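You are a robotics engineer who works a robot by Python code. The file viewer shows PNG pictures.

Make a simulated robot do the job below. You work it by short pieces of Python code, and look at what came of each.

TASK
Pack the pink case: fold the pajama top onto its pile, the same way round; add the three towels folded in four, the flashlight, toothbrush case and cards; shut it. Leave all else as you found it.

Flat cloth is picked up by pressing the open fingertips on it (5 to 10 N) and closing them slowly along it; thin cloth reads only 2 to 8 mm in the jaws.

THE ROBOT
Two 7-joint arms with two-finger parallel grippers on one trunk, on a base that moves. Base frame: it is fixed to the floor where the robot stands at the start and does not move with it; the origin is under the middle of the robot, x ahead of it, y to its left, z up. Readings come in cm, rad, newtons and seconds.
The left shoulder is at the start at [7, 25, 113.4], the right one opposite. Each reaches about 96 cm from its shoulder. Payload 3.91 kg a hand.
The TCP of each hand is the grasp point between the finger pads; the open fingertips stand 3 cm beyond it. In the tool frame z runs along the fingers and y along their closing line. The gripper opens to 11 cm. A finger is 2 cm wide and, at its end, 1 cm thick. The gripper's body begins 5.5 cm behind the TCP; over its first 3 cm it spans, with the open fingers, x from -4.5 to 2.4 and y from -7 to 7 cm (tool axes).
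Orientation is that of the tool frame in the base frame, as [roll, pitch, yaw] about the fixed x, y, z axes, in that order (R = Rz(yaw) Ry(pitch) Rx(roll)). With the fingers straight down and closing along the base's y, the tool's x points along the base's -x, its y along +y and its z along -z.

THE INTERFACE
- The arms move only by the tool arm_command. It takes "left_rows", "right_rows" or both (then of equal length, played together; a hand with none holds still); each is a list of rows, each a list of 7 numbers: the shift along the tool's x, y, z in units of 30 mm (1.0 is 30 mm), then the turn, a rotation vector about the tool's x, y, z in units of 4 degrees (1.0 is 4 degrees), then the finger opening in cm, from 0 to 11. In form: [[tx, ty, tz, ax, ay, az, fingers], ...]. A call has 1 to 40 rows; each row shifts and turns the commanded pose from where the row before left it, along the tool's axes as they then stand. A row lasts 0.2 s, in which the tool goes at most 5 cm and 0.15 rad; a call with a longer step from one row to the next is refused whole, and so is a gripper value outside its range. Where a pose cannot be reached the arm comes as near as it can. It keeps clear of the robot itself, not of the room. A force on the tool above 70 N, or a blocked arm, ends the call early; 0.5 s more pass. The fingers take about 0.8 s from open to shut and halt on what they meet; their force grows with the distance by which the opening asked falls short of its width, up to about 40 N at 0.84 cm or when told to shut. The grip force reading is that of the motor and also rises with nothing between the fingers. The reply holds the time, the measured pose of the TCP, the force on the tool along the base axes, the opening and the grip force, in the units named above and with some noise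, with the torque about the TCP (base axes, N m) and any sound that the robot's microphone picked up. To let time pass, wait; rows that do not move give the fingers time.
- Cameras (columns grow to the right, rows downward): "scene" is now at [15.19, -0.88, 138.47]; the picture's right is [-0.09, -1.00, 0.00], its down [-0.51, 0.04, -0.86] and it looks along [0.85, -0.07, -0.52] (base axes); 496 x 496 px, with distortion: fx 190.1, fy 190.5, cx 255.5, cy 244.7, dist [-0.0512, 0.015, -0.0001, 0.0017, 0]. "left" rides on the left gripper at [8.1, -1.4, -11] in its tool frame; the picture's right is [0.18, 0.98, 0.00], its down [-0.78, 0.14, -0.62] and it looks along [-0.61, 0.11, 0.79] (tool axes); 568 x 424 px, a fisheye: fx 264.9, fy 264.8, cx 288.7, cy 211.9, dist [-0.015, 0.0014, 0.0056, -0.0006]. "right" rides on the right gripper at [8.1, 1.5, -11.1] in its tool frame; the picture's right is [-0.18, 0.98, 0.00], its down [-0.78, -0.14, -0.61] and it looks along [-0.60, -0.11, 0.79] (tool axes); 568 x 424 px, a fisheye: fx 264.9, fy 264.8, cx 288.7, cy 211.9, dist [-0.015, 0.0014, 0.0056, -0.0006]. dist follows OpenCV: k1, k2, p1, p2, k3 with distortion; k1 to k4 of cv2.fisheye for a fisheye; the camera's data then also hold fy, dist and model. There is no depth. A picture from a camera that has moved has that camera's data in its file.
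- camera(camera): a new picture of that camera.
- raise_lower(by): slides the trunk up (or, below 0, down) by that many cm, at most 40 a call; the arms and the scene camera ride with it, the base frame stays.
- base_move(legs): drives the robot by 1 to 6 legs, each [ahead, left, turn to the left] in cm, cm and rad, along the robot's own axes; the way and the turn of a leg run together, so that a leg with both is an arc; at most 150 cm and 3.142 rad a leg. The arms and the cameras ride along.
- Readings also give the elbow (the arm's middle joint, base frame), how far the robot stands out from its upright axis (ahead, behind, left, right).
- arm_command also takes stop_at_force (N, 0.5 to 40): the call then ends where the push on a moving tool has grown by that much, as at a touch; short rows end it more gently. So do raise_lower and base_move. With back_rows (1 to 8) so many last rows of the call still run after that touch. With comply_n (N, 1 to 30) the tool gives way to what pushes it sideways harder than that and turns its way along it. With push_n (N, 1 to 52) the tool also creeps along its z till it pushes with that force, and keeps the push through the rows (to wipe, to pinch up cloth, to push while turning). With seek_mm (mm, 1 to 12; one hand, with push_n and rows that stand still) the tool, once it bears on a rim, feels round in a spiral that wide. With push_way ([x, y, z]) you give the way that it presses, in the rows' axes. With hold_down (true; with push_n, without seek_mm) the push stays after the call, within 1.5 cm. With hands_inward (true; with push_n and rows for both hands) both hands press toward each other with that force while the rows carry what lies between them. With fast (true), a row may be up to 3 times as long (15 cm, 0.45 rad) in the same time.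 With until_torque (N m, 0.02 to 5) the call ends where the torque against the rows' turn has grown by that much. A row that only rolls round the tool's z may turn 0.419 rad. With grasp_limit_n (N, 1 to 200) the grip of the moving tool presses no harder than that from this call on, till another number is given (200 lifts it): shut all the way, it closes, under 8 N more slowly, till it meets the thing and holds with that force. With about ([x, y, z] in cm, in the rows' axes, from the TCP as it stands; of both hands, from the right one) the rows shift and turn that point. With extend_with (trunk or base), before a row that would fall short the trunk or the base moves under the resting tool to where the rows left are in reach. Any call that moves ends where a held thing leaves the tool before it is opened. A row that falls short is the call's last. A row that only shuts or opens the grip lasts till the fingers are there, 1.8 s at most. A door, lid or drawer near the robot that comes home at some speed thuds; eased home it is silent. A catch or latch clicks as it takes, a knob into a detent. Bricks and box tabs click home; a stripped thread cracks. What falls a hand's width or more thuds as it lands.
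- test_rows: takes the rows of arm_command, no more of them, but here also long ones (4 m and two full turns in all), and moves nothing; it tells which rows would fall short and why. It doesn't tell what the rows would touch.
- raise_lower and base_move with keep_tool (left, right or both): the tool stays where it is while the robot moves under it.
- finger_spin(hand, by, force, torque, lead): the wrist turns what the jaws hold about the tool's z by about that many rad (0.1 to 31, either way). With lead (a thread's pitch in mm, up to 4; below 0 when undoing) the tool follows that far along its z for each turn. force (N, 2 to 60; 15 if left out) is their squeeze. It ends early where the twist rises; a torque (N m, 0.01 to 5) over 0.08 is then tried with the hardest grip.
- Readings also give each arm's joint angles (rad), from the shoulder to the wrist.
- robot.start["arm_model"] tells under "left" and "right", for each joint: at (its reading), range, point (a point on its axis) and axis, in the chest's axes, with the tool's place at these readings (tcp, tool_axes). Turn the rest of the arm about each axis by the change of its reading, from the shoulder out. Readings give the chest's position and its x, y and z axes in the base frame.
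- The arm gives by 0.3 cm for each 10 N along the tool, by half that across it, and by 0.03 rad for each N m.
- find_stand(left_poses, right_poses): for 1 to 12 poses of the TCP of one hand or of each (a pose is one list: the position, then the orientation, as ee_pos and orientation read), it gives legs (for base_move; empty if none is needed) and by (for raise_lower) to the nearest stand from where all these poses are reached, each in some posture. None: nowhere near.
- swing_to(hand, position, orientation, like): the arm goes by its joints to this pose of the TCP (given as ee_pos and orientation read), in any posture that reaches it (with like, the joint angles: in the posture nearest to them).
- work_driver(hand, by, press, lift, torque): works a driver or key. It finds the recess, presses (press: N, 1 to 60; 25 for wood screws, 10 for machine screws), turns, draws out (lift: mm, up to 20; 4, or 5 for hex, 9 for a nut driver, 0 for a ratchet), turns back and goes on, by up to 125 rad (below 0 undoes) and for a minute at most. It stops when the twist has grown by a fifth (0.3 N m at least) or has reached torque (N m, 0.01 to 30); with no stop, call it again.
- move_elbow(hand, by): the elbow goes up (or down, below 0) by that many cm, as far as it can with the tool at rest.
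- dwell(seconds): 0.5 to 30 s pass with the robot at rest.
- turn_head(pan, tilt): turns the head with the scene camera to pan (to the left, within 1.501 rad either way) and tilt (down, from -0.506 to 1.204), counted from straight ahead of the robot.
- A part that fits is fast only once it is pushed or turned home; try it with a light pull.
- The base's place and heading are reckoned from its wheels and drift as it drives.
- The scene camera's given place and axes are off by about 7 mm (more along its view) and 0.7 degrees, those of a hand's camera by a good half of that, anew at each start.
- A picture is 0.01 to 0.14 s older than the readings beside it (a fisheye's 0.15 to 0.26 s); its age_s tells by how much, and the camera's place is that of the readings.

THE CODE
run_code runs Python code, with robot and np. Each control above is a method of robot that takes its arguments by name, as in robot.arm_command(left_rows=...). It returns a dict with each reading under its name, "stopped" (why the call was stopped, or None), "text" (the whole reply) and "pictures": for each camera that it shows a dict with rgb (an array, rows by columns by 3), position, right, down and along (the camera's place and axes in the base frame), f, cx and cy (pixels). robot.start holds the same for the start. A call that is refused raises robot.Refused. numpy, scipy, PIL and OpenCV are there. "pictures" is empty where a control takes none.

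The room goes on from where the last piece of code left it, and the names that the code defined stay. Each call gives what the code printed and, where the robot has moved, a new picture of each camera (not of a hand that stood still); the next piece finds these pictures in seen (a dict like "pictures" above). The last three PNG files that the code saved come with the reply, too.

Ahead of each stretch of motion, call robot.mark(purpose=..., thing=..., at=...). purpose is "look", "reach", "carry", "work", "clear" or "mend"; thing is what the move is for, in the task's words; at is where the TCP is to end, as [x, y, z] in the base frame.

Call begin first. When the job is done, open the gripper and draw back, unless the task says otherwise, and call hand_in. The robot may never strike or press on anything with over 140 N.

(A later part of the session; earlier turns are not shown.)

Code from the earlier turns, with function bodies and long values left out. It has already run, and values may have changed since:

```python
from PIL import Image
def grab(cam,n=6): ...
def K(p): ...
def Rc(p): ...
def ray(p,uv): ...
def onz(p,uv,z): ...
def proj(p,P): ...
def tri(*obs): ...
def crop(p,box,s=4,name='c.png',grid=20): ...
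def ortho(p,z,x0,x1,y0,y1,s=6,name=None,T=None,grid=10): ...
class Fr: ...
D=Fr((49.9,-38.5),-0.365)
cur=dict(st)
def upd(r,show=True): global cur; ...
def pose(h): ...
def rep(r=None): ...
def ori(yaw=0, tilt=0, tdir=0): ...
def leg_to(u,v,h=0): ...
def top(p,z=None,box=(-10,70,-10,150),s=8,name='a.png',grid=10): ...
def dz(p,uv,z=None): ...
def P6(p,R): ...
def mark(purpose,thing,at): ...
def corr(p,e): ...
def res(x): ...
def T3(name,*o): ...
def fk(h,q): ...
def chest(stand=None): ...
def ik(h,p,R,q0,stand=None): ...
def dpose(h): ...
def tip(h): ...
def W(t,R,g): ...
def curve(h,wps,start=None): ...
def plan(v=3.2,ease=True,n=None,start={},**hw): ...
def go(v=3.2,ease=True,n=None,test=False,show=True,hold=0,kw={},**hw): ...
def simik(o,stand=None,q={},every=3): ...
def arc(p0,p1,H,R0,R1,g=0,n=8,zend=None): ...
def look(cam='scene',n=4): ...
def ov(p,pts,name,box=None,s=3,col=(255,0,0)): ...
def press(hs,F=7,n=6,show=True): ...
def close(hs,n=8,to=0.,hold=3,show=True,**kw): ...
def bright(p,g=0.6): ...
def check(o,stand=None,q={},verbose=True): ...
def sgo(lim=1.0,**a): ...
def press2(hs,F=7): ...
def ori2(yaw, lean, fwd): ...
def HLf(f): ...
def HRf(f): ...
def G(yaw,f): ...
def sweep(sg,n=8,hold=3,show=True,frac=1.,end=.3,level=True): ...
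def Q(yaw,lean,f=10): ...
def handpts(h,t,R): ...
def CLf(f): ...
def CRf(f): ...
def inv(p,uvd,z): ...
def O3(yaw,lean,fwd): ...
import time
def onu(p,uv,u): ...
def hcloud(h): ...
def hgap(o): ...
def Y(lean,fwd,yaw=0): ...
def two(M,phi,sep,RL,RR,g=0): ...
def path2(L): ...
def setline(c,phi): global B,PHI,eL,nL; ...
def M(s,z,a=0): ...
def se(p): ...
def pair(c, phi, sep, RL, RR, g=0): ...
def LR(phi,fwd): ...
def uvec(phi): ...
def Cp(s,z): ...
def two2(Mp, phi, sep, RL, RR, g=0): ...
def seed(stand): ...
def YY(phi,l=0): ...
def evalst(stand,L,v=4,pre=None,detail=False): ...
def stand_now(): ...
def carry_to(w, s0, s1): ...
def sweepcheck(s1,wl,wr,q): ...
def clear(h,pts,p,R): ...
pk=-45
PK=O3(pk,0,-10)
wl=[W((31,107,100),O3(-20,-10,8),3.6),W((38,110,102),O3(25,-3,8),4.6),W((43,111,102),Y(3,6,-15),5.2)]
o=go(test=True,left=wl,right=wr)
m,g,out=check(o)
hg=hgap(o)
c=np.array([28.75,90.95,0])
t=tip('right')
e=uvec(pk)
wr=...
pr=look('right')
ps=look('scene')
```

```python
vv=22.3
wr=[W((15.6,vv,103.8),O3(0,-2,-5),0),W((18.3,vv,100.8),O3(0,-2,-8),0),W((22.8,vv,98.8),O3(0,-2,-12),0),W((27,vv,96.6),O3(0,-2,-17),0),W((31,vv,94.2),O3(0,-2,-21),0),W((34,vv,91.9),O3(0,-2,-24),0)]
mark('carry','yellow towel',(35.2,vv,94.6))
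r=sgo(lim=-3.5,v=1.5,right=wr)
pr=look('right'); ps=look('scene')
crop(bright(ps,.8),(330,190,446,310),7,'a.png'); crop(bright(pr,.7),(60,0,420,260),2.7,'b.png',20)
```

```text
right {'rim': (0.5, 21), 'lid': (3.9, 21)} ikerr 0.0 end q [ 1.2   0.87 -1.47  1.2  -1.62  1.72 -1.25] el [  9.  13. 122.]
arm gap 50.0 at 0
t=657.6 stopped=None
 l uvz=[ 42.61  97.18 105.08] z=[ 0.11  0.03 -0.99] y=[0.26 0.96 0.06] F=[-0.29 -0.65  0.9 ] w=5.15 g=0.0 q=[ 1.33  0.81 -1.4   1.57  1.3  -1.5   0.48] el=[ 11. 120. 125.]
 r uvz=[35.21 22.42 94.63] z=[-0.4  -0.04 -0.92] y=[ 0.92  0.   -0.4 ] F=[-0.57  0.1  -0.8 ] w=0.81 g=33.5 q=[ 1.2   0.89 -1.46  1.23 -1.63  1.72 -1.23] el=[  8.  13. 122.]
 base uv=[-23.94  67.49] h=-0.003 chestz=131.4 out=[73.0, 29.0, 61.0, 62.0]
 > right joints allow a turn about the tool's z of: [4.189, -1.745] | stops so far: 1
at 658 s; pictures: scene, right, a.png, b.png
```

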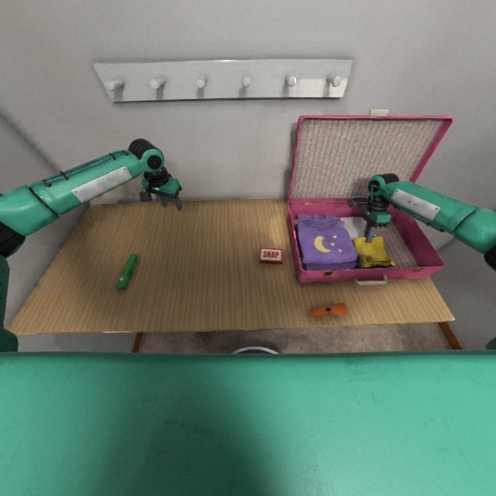

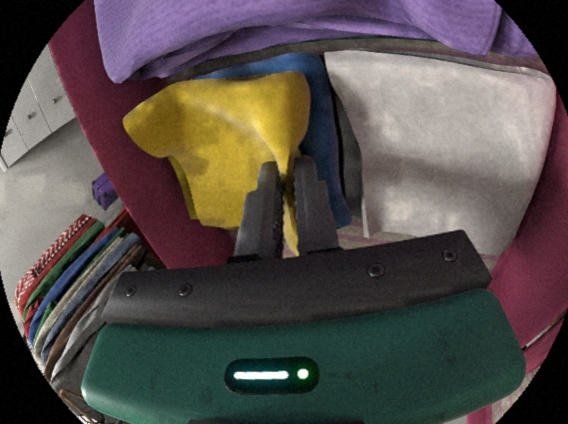

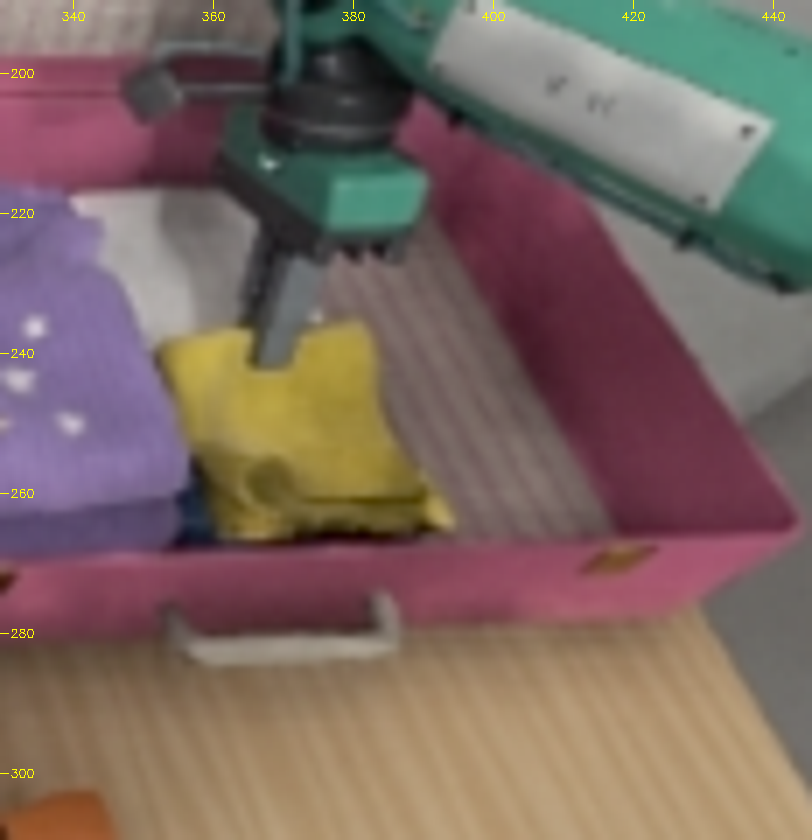

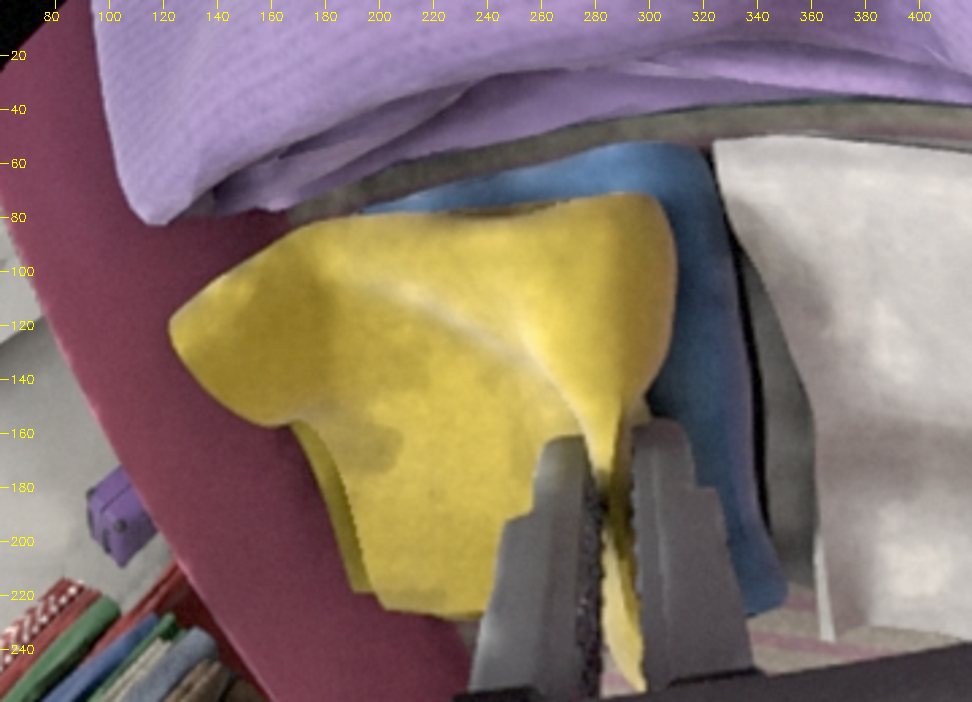

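```python
for z in(90,92,94): print(z,dz(pr,(123,121),z),dz(pr,(200,225),z))
mark('clear','yellow towel',(33,24,106))
close(['right'],n=4,to=2.8,hold=1,show=False)
r=sgo(lim=-3.5,v=1.8,right=[W((35.2,vv,94.4),O3(0,-2,-21),2.8),W((35,vv,99),O3(0,-2,-10),3.2),W((32,24,104),O3(0,-2,0),4.5)])
pr=look('right'); ps=look('scene')
crop(bright(ps,.8),(330,190,446,310),7,'a.png'); top(bright(pr,.7),91,(15,55,0,35),24,'b.png',5)
```

```text
90 [15.88 26.93 90.  ] [20.72 13.72 90.  ]
92 [19.53 27.52 92.  ] [23.66 16.25 92.  ]
94 [23.17 28.1  94.  ] [26.59 18.78 94.  ]
right {'rim': (0.6, 0), 'lid': (3.8, 2)} ikerr 0.0 end q [ 1.29  1.17 -1.35  1.76 -1.71  1.57 -0.99] el [ -0.   6. 127.]
arm gap 50.0 at 11
t=661.8 stopped=None
 l uvz=[ 42.62  97.17 105.07] z=[ 0.11  0.03 -0.99] y=[0.26 0.96 0.06] F=[-0.14 -0.48  0.8 ] w=5.15 g=0.2 q=[ 1.33  0.81 -1.4   1.57  1.3  -1.5   0.48] el=[ 11. 120. 125.]
 r uvz=[ 32.07  24.1  106.98] z=[-0.01 -0.04 -1.  ] y=[ 1.    0.   -0.01] F=[-0.19 -0.07 -0.9 ] w=4.49 g=0.0 q=[ 1.28  1.18 -1.34  1.77 -1.71  1.58 -0.99] el=[ -0.   6. 127.]
 base uv=[-23.94  67.49] h=-0.003 chestz=131.4 out=[70.0, 29.0, 61.0, 69.0]
 > right joints allow a turn about the tool's z of: [4.014, -1.92] | stops so far: 1
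at 662 s; pictures: scene, right, a.png, b.png
```

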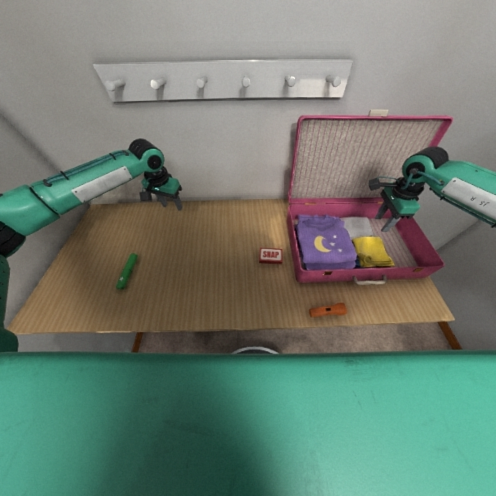

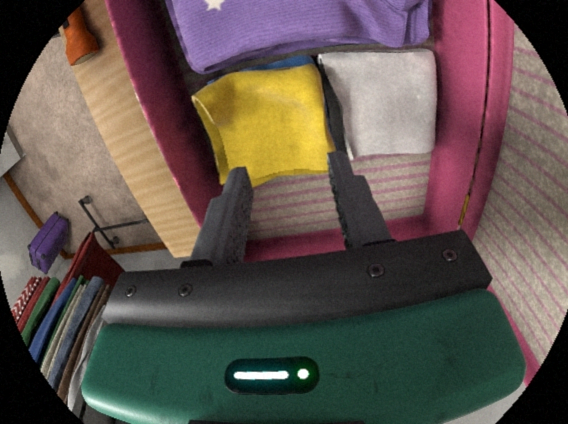

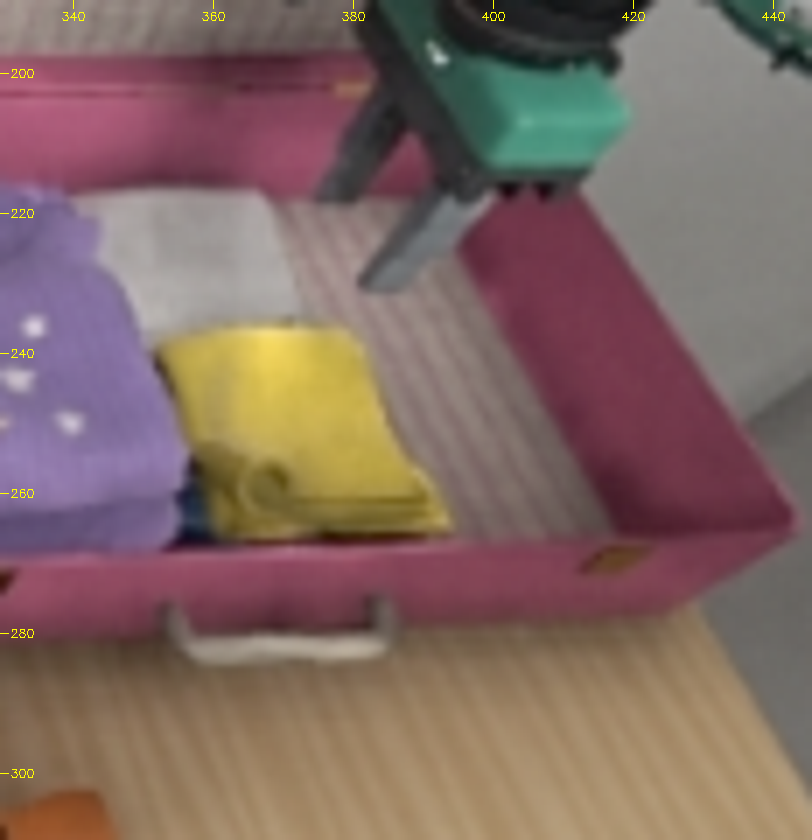

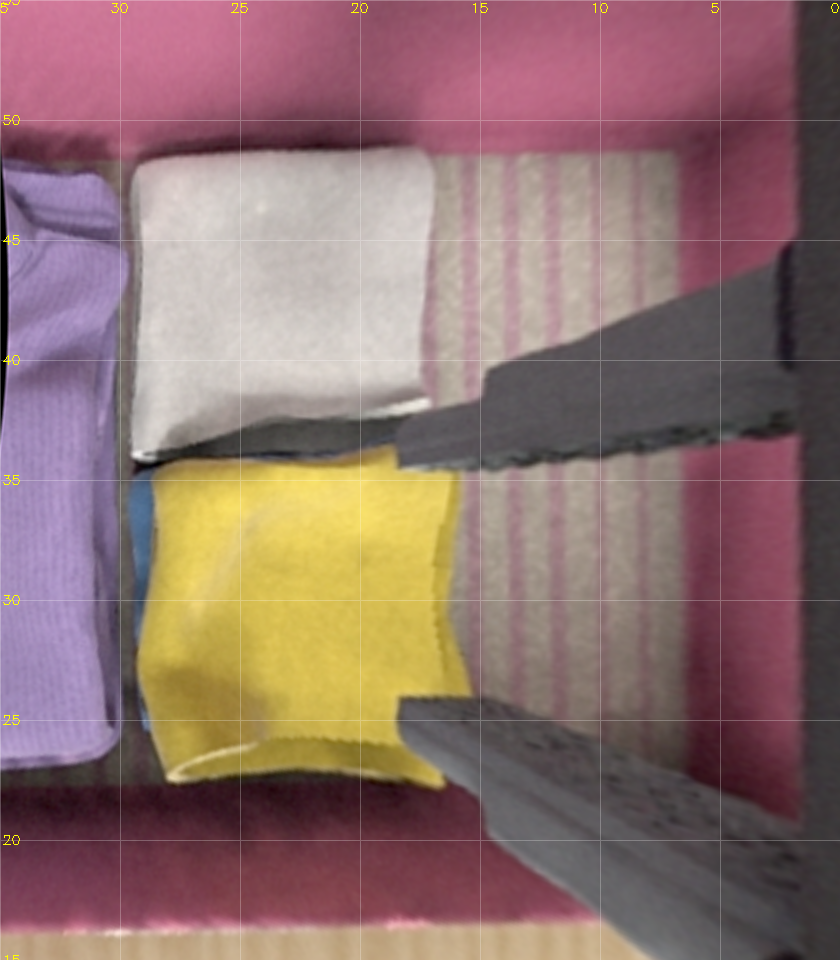

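```python
pr=look('right',10); ps=look('scene',10)
crop(pr,(180,50,360,200),5.5,'a.png',10); crop(ps,(345,225,405,275),16,'b.png',5)
top(ps,88,(0,40,25,70),20,'c.png',2)
```

```text
at 662 s; pictures: a.png, b.png, c.png
```

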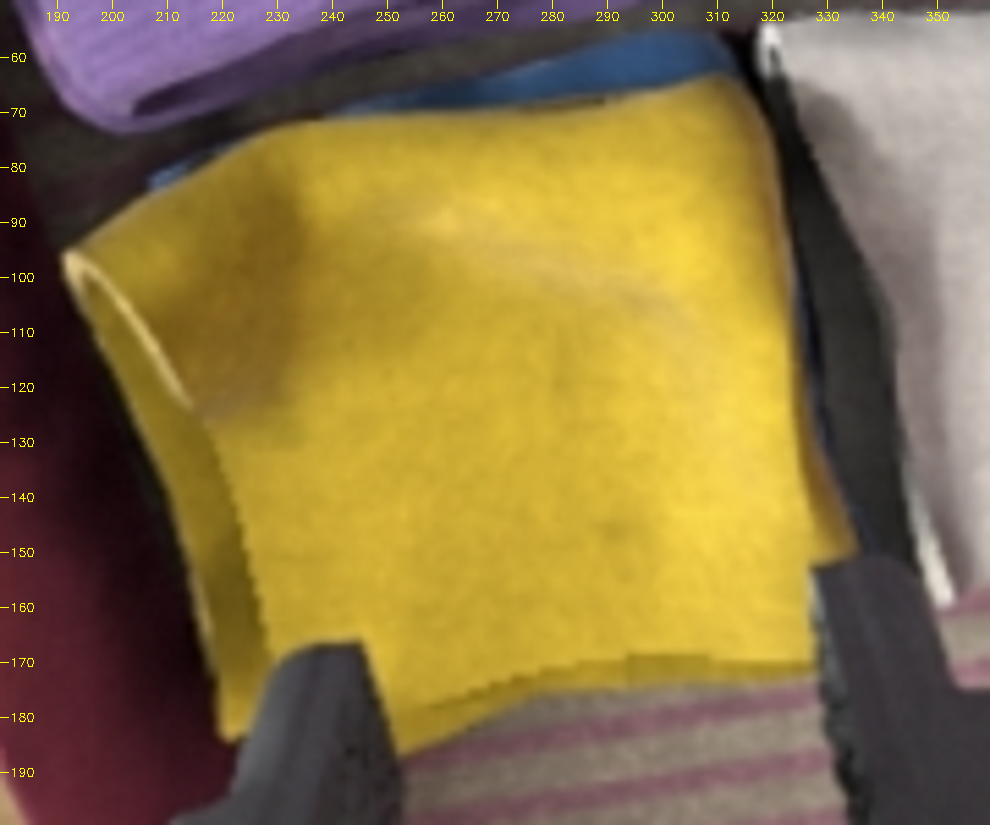

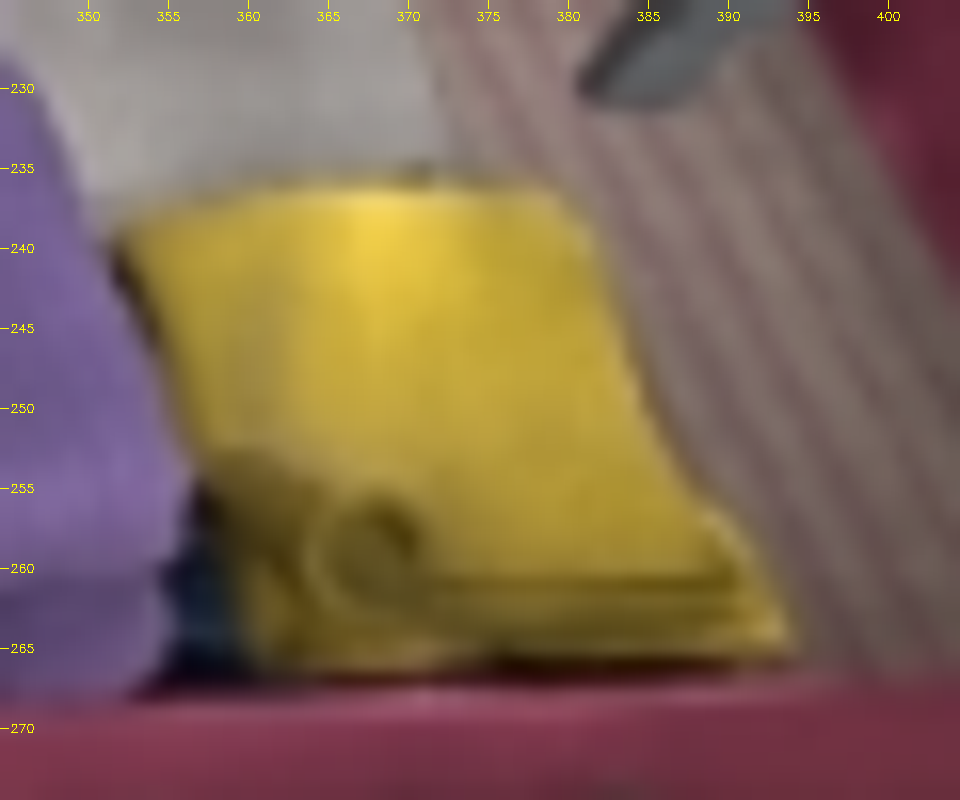

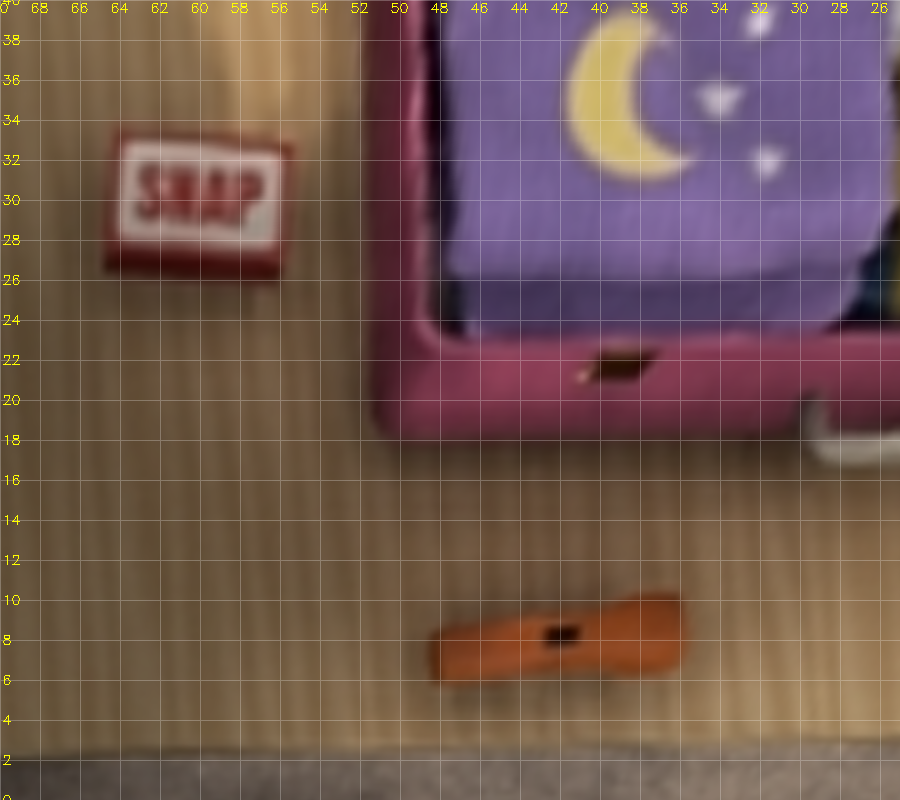

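```python
wl=[W((33,108,101),Y(3,6,-8),5.2),W((23.5,115.8,95),Y(2,5),5.2)]
wr=[W((19,33,105),O3(3,0,0),5.5),W((8,41.5,95.5),O3(5,0,-3),6)]
o=go(test=True,left=wl,right=wr); m,g,out=check(o)
mark('reach','flashlight',(8,41.5,98.5))
r=sgo(lim=2,v=2.8,left=wl,right=wr)
pr=look('right'); pl=look('left')
top(bright(pl,.7),88,(12,36,104,128),36,'a.png',1); top(bright(pr,.7),87.8,(-2,22,30,54),36,'b.png',1)
```

```text
13 rows; every row is in reach
left {} ikerr 0.0 end q [ 1.11  1.42 -1.47  1.94  1.3  -1.22  0.57] el [-10. 132. 128.]
right {} ikerr 0.0 end q [ 1.03  1.16 -1.52  2.46 -2.    1.48 -0.34] el [ -2.   6. 122.]
arm gap 50.0 at 13
left {} ikerr 0.0 end q [ 1.11  1.42 -1.46  1.94  1.3  -1.22  0.57] el [-10. 132. 128.]
right {} ikerr 0.0 end q [ 1.03  1.16 -1.52  2.46 -2.    1.48 -0.34] el [ -2.   6. 122.]
arm gap 50.0 at 14
t=665.7 stopped=None
 l uvz=[ 23.23 115.79  97.98] z=[ 0.09  0.04 -1.  ] y=[0.   1.   0.04] F=[-0.04 -0.45  0.8 ] w=5.15 g=0.0 q=[ 1.07  1.43 -1.41  1.95  1.29 -1.22  0.57] el=[-10. 132. 128.]
 r uvz=[ 8.31 41.49 98.5 ] z=[-0.05 -0.   -1.  ] y=[ 1.    0.08 -0.05] F=[-0.04  0.09 -0.4 ] w=6.10 g=0.0 q=[ 1.05  1.17 -1.54  2.47 -2.01  1.47 -0.33] el=[ -2.   6. 123.]
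 base uv=[-23.94  67.49] h=-0.003 chestz=131.4 out=[51.0, 29.0, 72.0, 68.0]
 > left joints allow a turn about the tool's z of: [3.491, -2.443] | right joints allow a turn about the tool's z of: [3.316, -2.618] | stops so far: 1
at 666 s; pictures: scene, right, left, a.png, b.png
```

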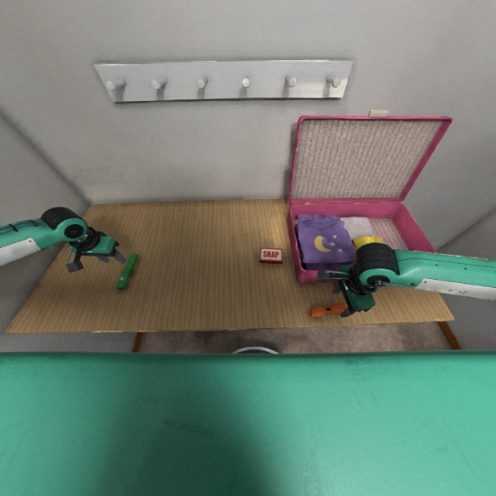

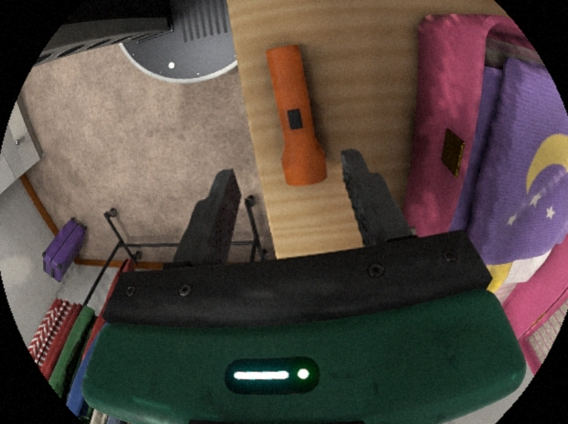

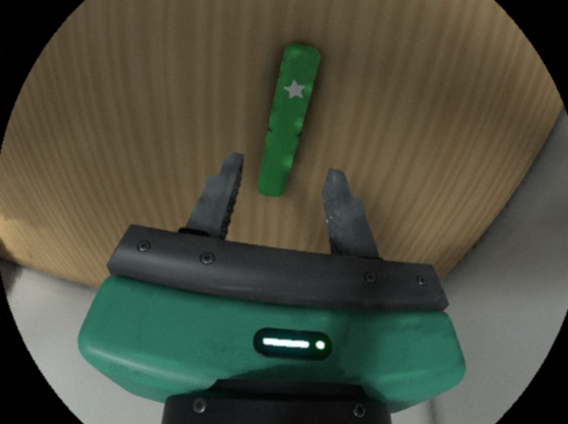

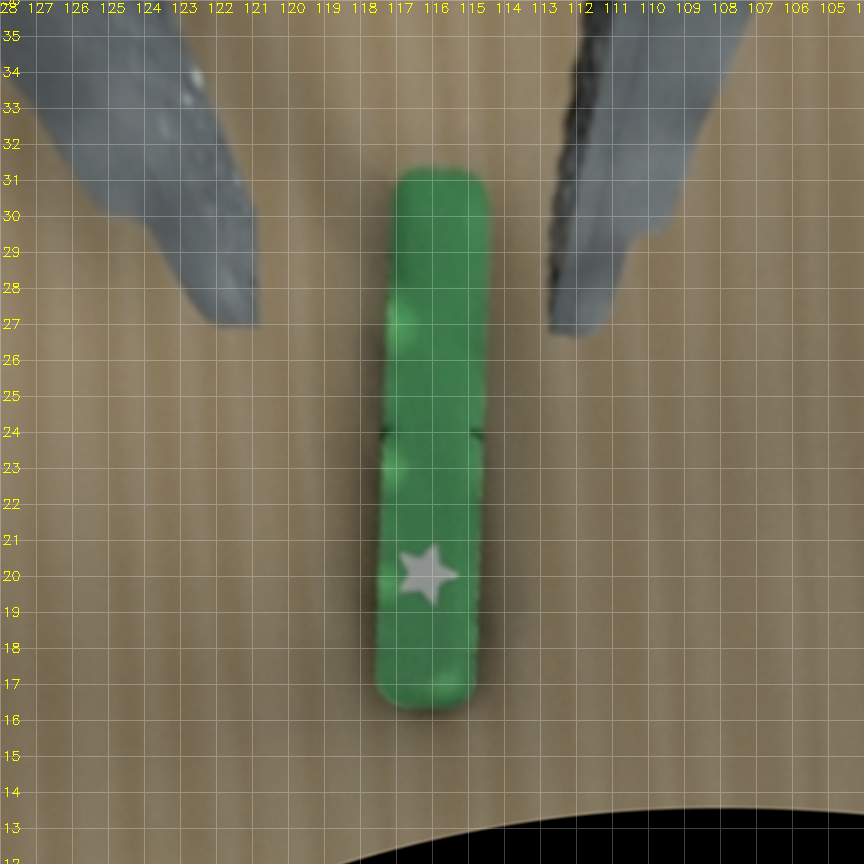

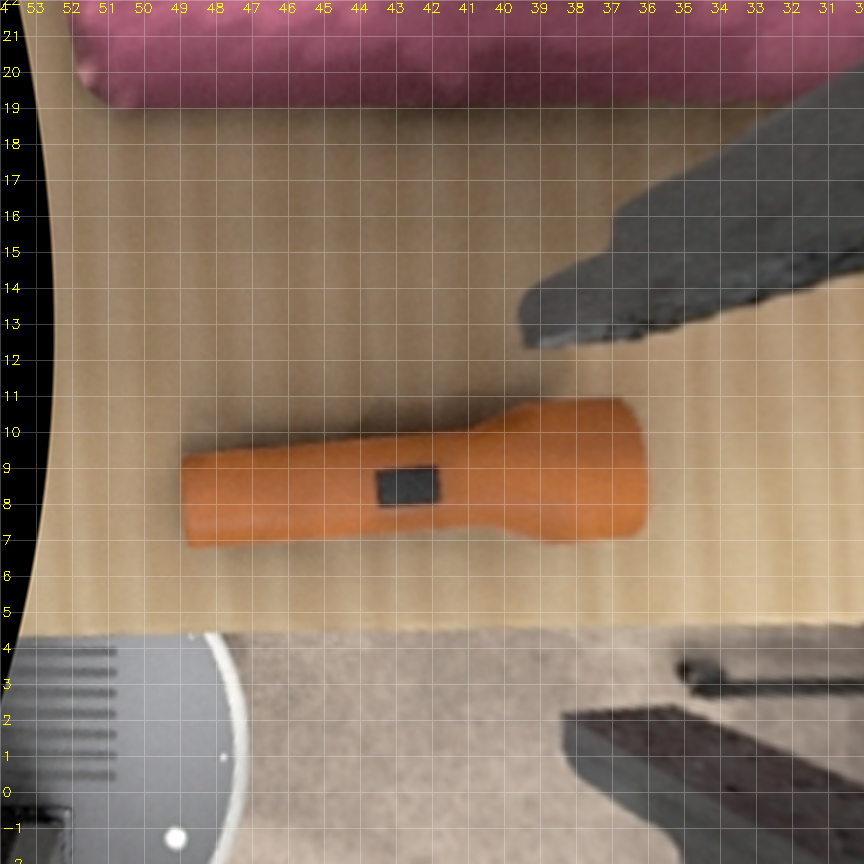

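```python
TL=Y(0,0,-1.7); FR_=O3(4.2,0,0)
mark('reach','flashlight',(8.65,42.3,90))
r=sgo(lim=2,v=1.8,show=False,left=[W((23.8,116,90.5),TL,5.0),W((23.8,116,86.95),TL,5.0)],right=[W((8.65,42.3,90.5),FR_,5.4),W((8.65,42.3,86.95),FR_,5.4)])
r=close(['left','right'],n=2,to=0.,hold=5,grasp_limit_n=14)
print(tip('left'),tip('right'))
```

```text
left {} ikerr 0.0 end q [ 0.98  1.3  -1.47  1.76  1.32 -1.15  0.48] el [ -6. 131. 125.]
right {} ikerr 0.0 end q [ 0.91  1.09 -1.64  2.33 -2.26  1.33 -0.31] el [ -1.   8. 119.]
arm gap 50.0 at 0
t=673.4 stopped=None
 l uvz=[ 23.78 115.99  89.91] z=[-0. -0. -1.] y=[ 0.03  1.   -0.  ] F=[-0.21 -0.29  0.7 ] w=0.00 g=0.0 q=[ 1.01  1.31 -1.5   1.77  1.32 -1.14  0.48] el=[ -7. 131. 125.]
 r uvz=[ 8.6  42.44 90.01] z=[-0.  0. -1.] y=[ 1.    0.08 -0.  ] F=[0.53 0.85 3.  ] w=2.55 g=12.1 q=[ 0.89  1.09 -1.62  2.34 -2.26  1.34 -0.31] el=[ -1.   8. 119.]
 base uv=[-23.94  67.49] h=-0.003 chestz=131.4 out=[53.0, 29.0, 70.0, 66.0]
 > left joints allow a turn about the tool's z of: [3.491, -2.443] | right joints allow a turn about the tool's z of: [3.491, -2.967] | stops so far: 1
[ 23.78 115.99  86.91] [ 8.58 42.45 87.01]
at 673 s; pictures: scene, right, left
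```

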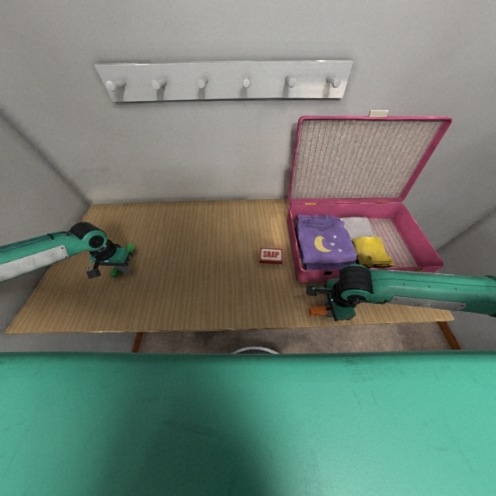

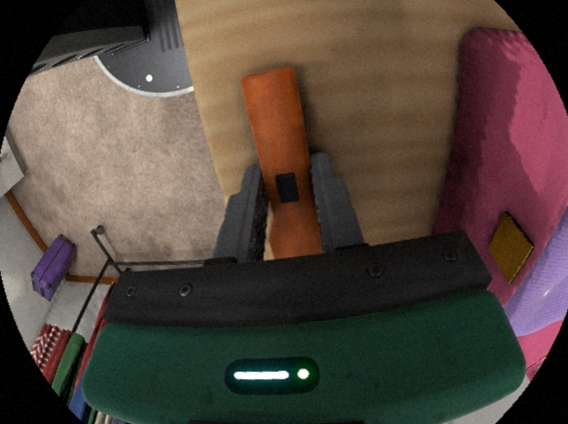

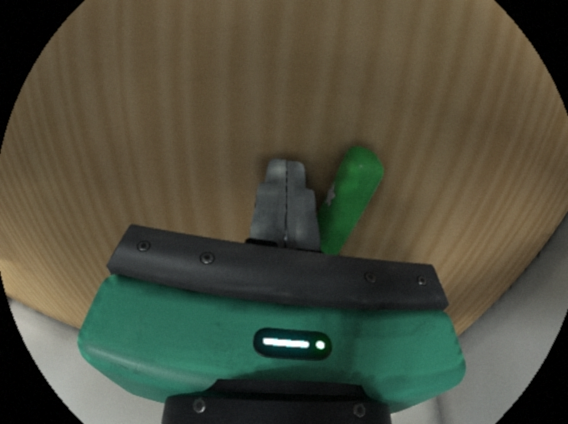

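```python
print(r['text'][-400:])
ps=look('scene'); pl=look('left')
top(ps,87.6,(10,50,100,140),20,'a.png',2)
print(dz(pl,(360,146),87.6),dz(pl,(333,250),87.6),dz(pl,(331,196),87.6))
```

```text
t the tool's z of: [3.491, -2.443]
right joints allow a turn about the tool's z of: [3.491, -2.967]
trunk travel left (down, up): [-74.9, 19.1]
robot x, y, heading: [51.63, 33.09, -0.368]
stands out: [53.0, 29.0, 70.0, 66.0]
chest position: [51.99, 33.02, 131.45]
chest axes: [[0.9337, -0.3579, -0.0024], [0.3579, 0.9337, -0.0009], [0.0026, -0.0001, 1.0]]
head pan, tilt: [0.0, 0.949]
stops so far: 1
[ 20.81 119.99  87.6 ] [ 29.31 120.59  87.6 ] [ 24.52 119.16  87.6 ]
at 673 s; pictures: a.png
```

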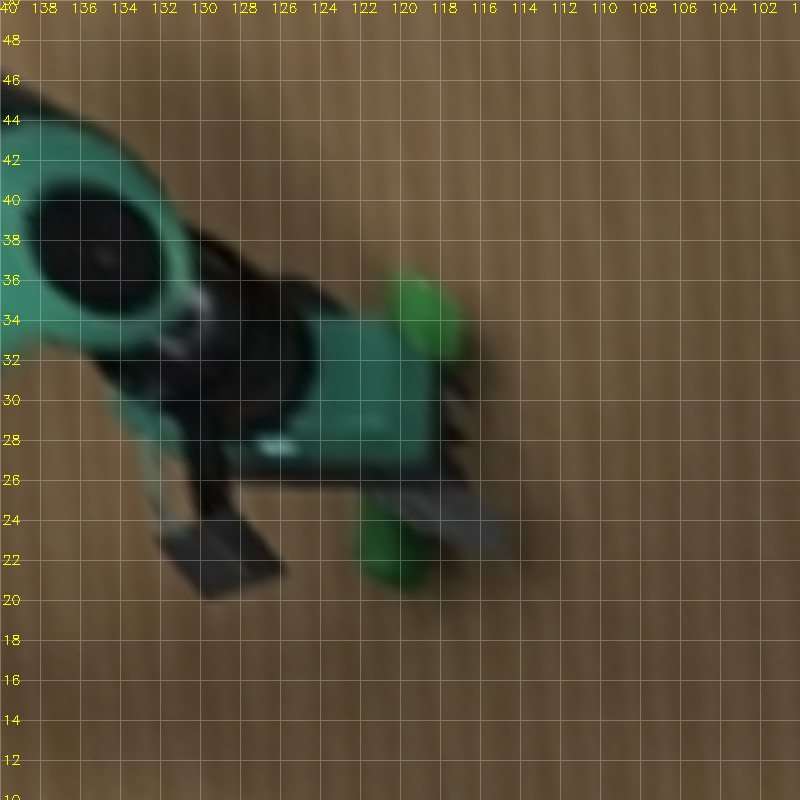

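```python
rep()
```

```text
t=673.4 stopped=None
 l uvz=[ 23.78 115.99  89.91] z=[-0. -0. -1.] y=[ 0.03  1.   -0.  ] F=[-0.21 -0.29  0.7 ] w=0.00 g=0.0 q=[ 1.01  1.31 -1.5   1.77  1.32 -1.14  0.48] el=[ -7. 131. 125.]
 r uvz=[ 8.6  42.44 90.01] z=[-0.  0. -1.] y=[ 1.    0.08 -0.  ] F=[0.53 0.85 3.  ] w=2.55 g=12.1 q=[ 0.89  1.09 -1.62  2.34 -2.26  1.34 -0.31] el=[ -1.   8. 119.]
 base uv=[-23.94  67.49] h=-0.003 chestz=131.4 out=[53.0, 29.0, 70.0, 66.0]
 > left joints allow a turn about the tool's z of: [3.491, -2.443] | right joints allow a turn about the tool's z of: [3.491, -2.967] | stops so far: 1
at 673 s; pictures: none, as the robot has not moved
```

```python
pl=look('left'); pr=look('right'); ps=look('scene')
Image.fromarray(pl['rgb']).resize((1136,848),Image.BICUBIC).save('a.png')
Image.fromarray(pr['rgb']).resize((1136,848),Image.BICUBIC).save('b.png')
Image.fromarray(ps['rgb']).resize((992,992),Image.BICUBIC).save('c.png')
print(D.d(pl['position']),D.d(pr['position']),D.d(ps['position']))
```

```text
[ 15.56 115.07 101.4 ] [  9.49  50.56 100.82] [-10.33  67.03 152.23]
at 673 s; pictures: a.png, b.png, c.png
```

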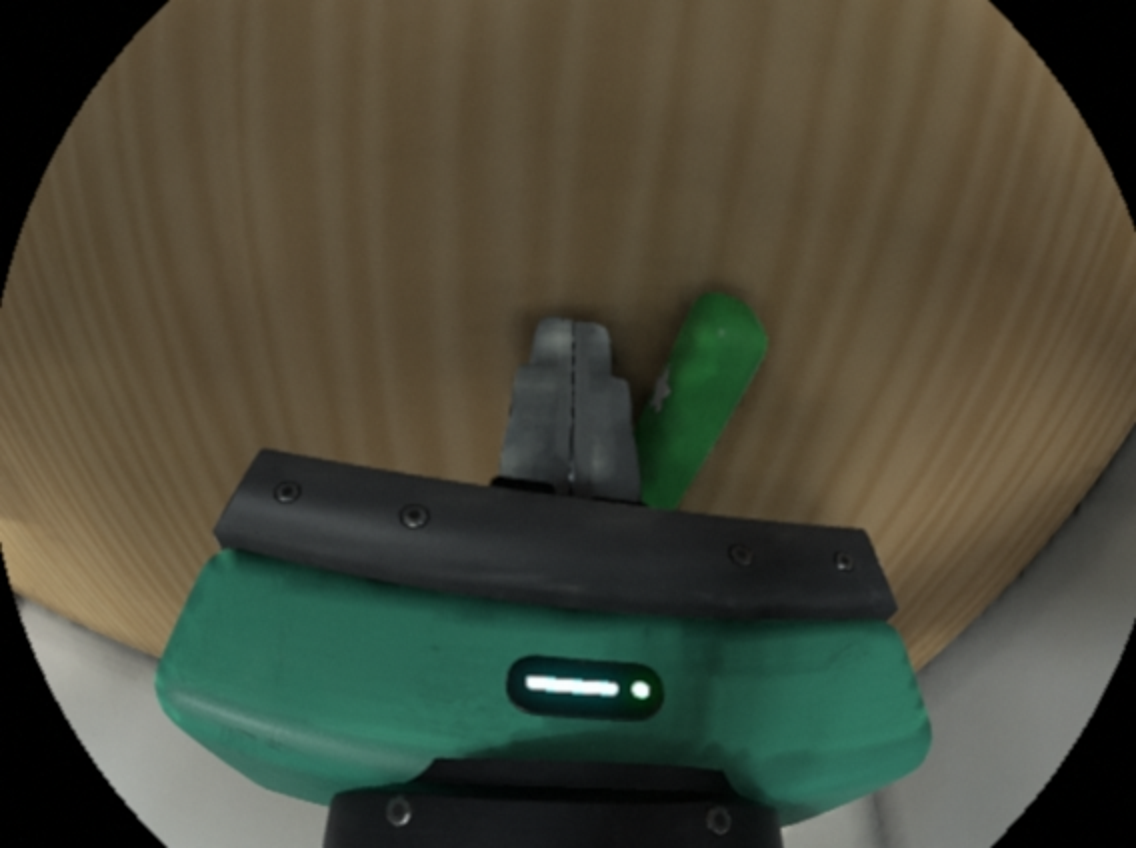

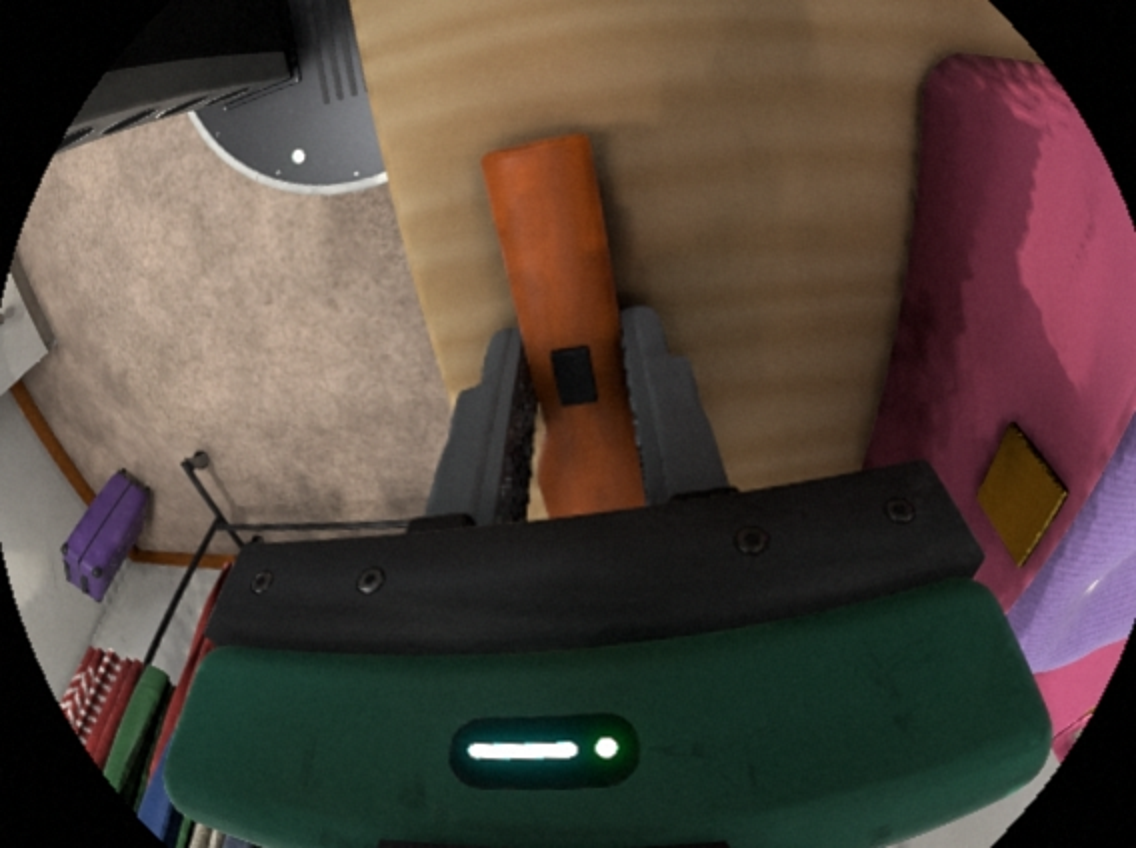

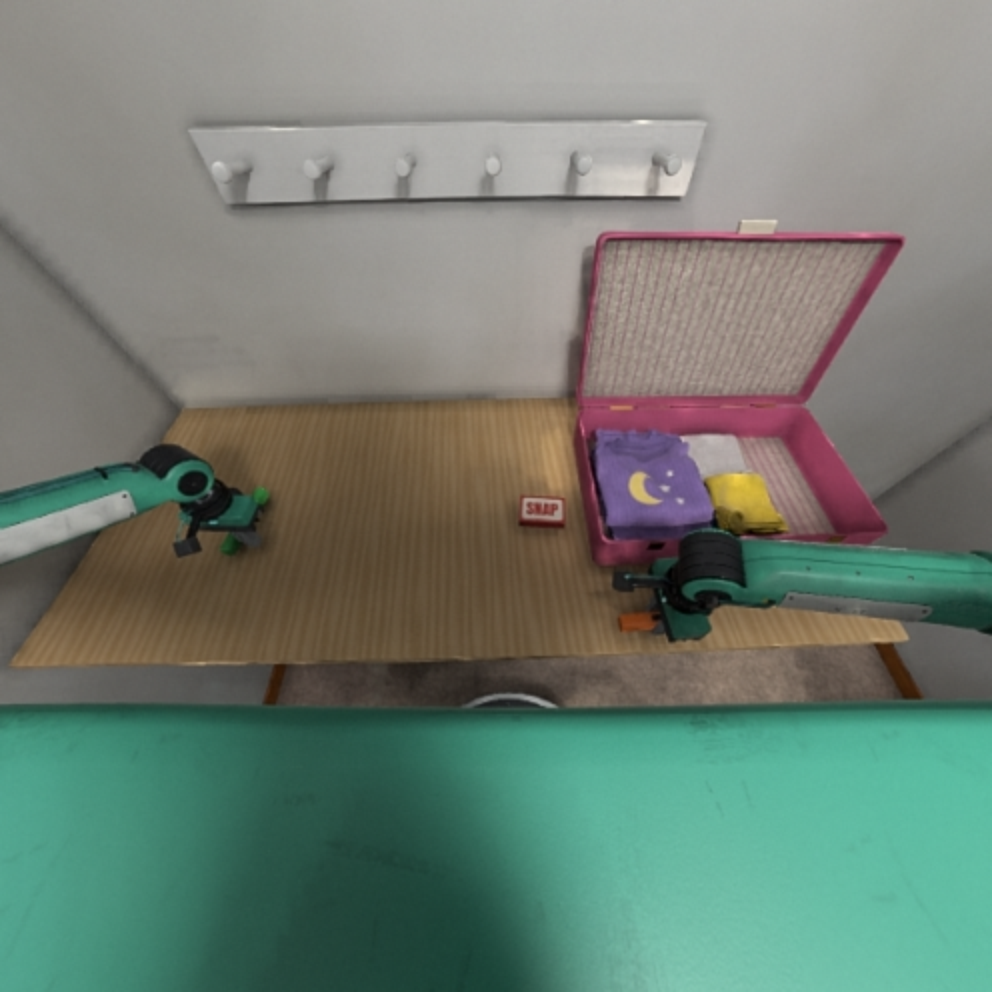

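```python
top(pl,87.5,(12,42,106,132),30,'a.png',2)
top(ps,87.5,(12,42,106,132),30,'b.png',2)
crop(pl,(290,130,410,270),7,'c.png',10)
```

```text
at 673 s; pictures: a.png, b.png, c.png
```

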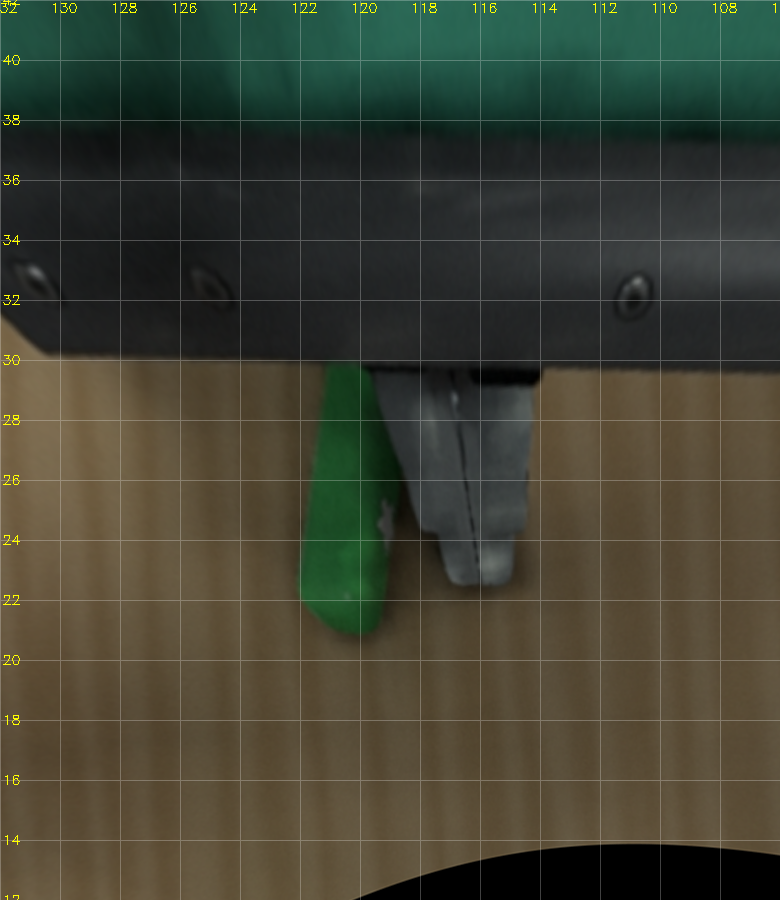

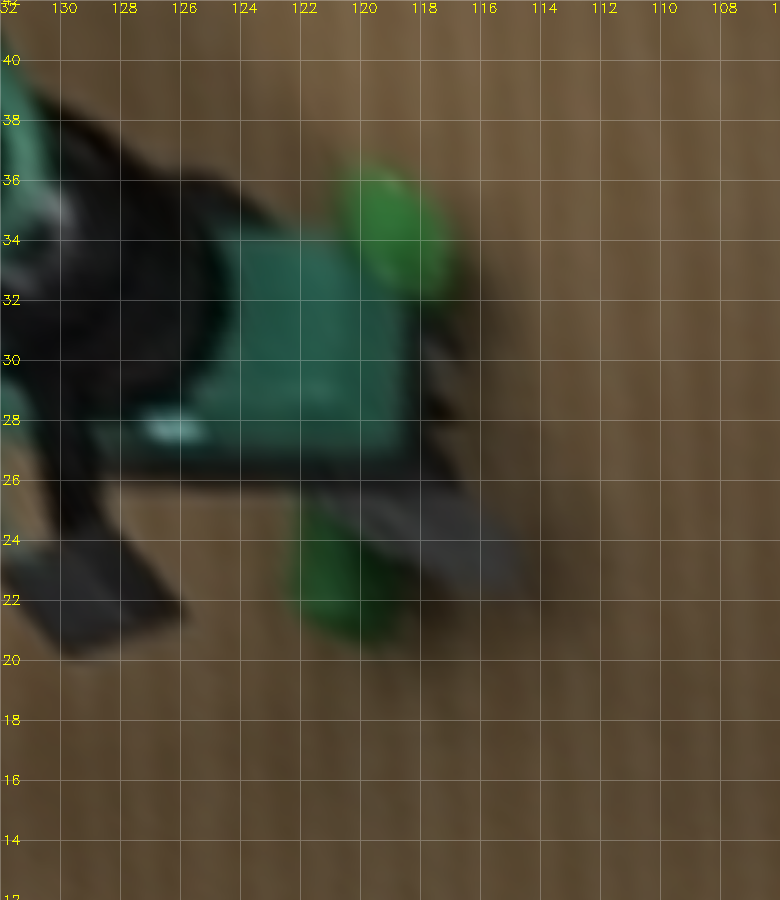

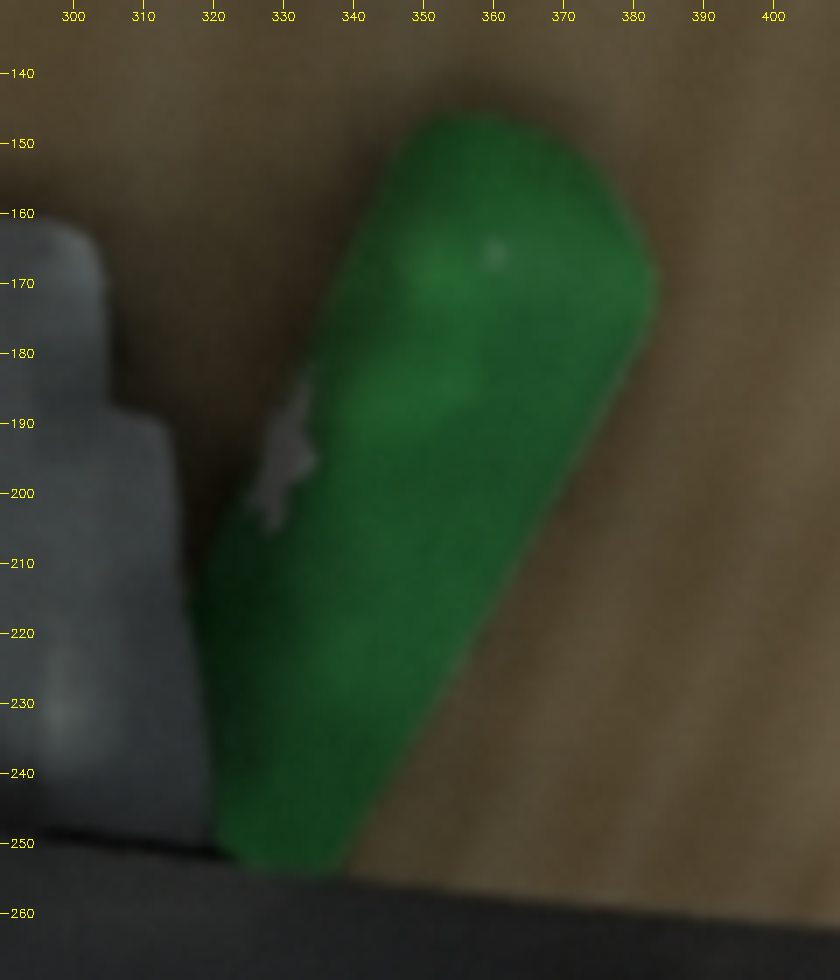

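```python
mark('mend','toothbrush case',(27.2,119.8,89.7))
Rt=Y(0,0,-6.5)
r=sgo(lim=-1,v=2.2,left=[W((23.8,115.9,90.3),Y(0,0,-2.5),0),W((25.6,117.8,92.6),Y(0,0,-4.5),3),W((27.2,119.8,92.0),Rt,6)],hold=1)
pl2=look('left')
top(pl2,87.7,(12,42,106,132),30,'a.png',2)
```

```text
left {} ikerr 0.0 end q [ 1.09  1.31 -1.45  1.67  1.41 -1.25  0.26] el [ -6. 131. 126.]
arm gap 50.0 at 0
t=675.4 stopped=None
 l uvz=[ 27.21 119.9   95.  ] z=[ 0. -0. -1.] y=[ 0.11  0.99 -0.  ] F=[-0.04 -0.45  0.9 ] w=5.98 g=0.1 q=[ 1.07  1.33 -1.43  1.68  1.41 -1.24  0.26] el=[ -6. 131. 126.]
 r uvz=[ 8.59 42.43 90.01] z=[-0.  0. -1.] y=[ 1.    0.08 -0.  ] F=[ 0.13 -0.06  3.2 ] w=2.55 g=12.0 q=[ 0.89  1.09 -1.62  2.34 -2.26  1.34 -0.31] el=[ -1.   8. 119.]
 base uv=[-23.94  67.49] h=-0.003 chestz=131.4 out=[56.0, 29.0, 70.0, 66.0]
 > left joints allow a turn about the tool's z of: [3.142, -2.618] | stops so far: 1
at 675 s; pictures: scene, left, a.png
```

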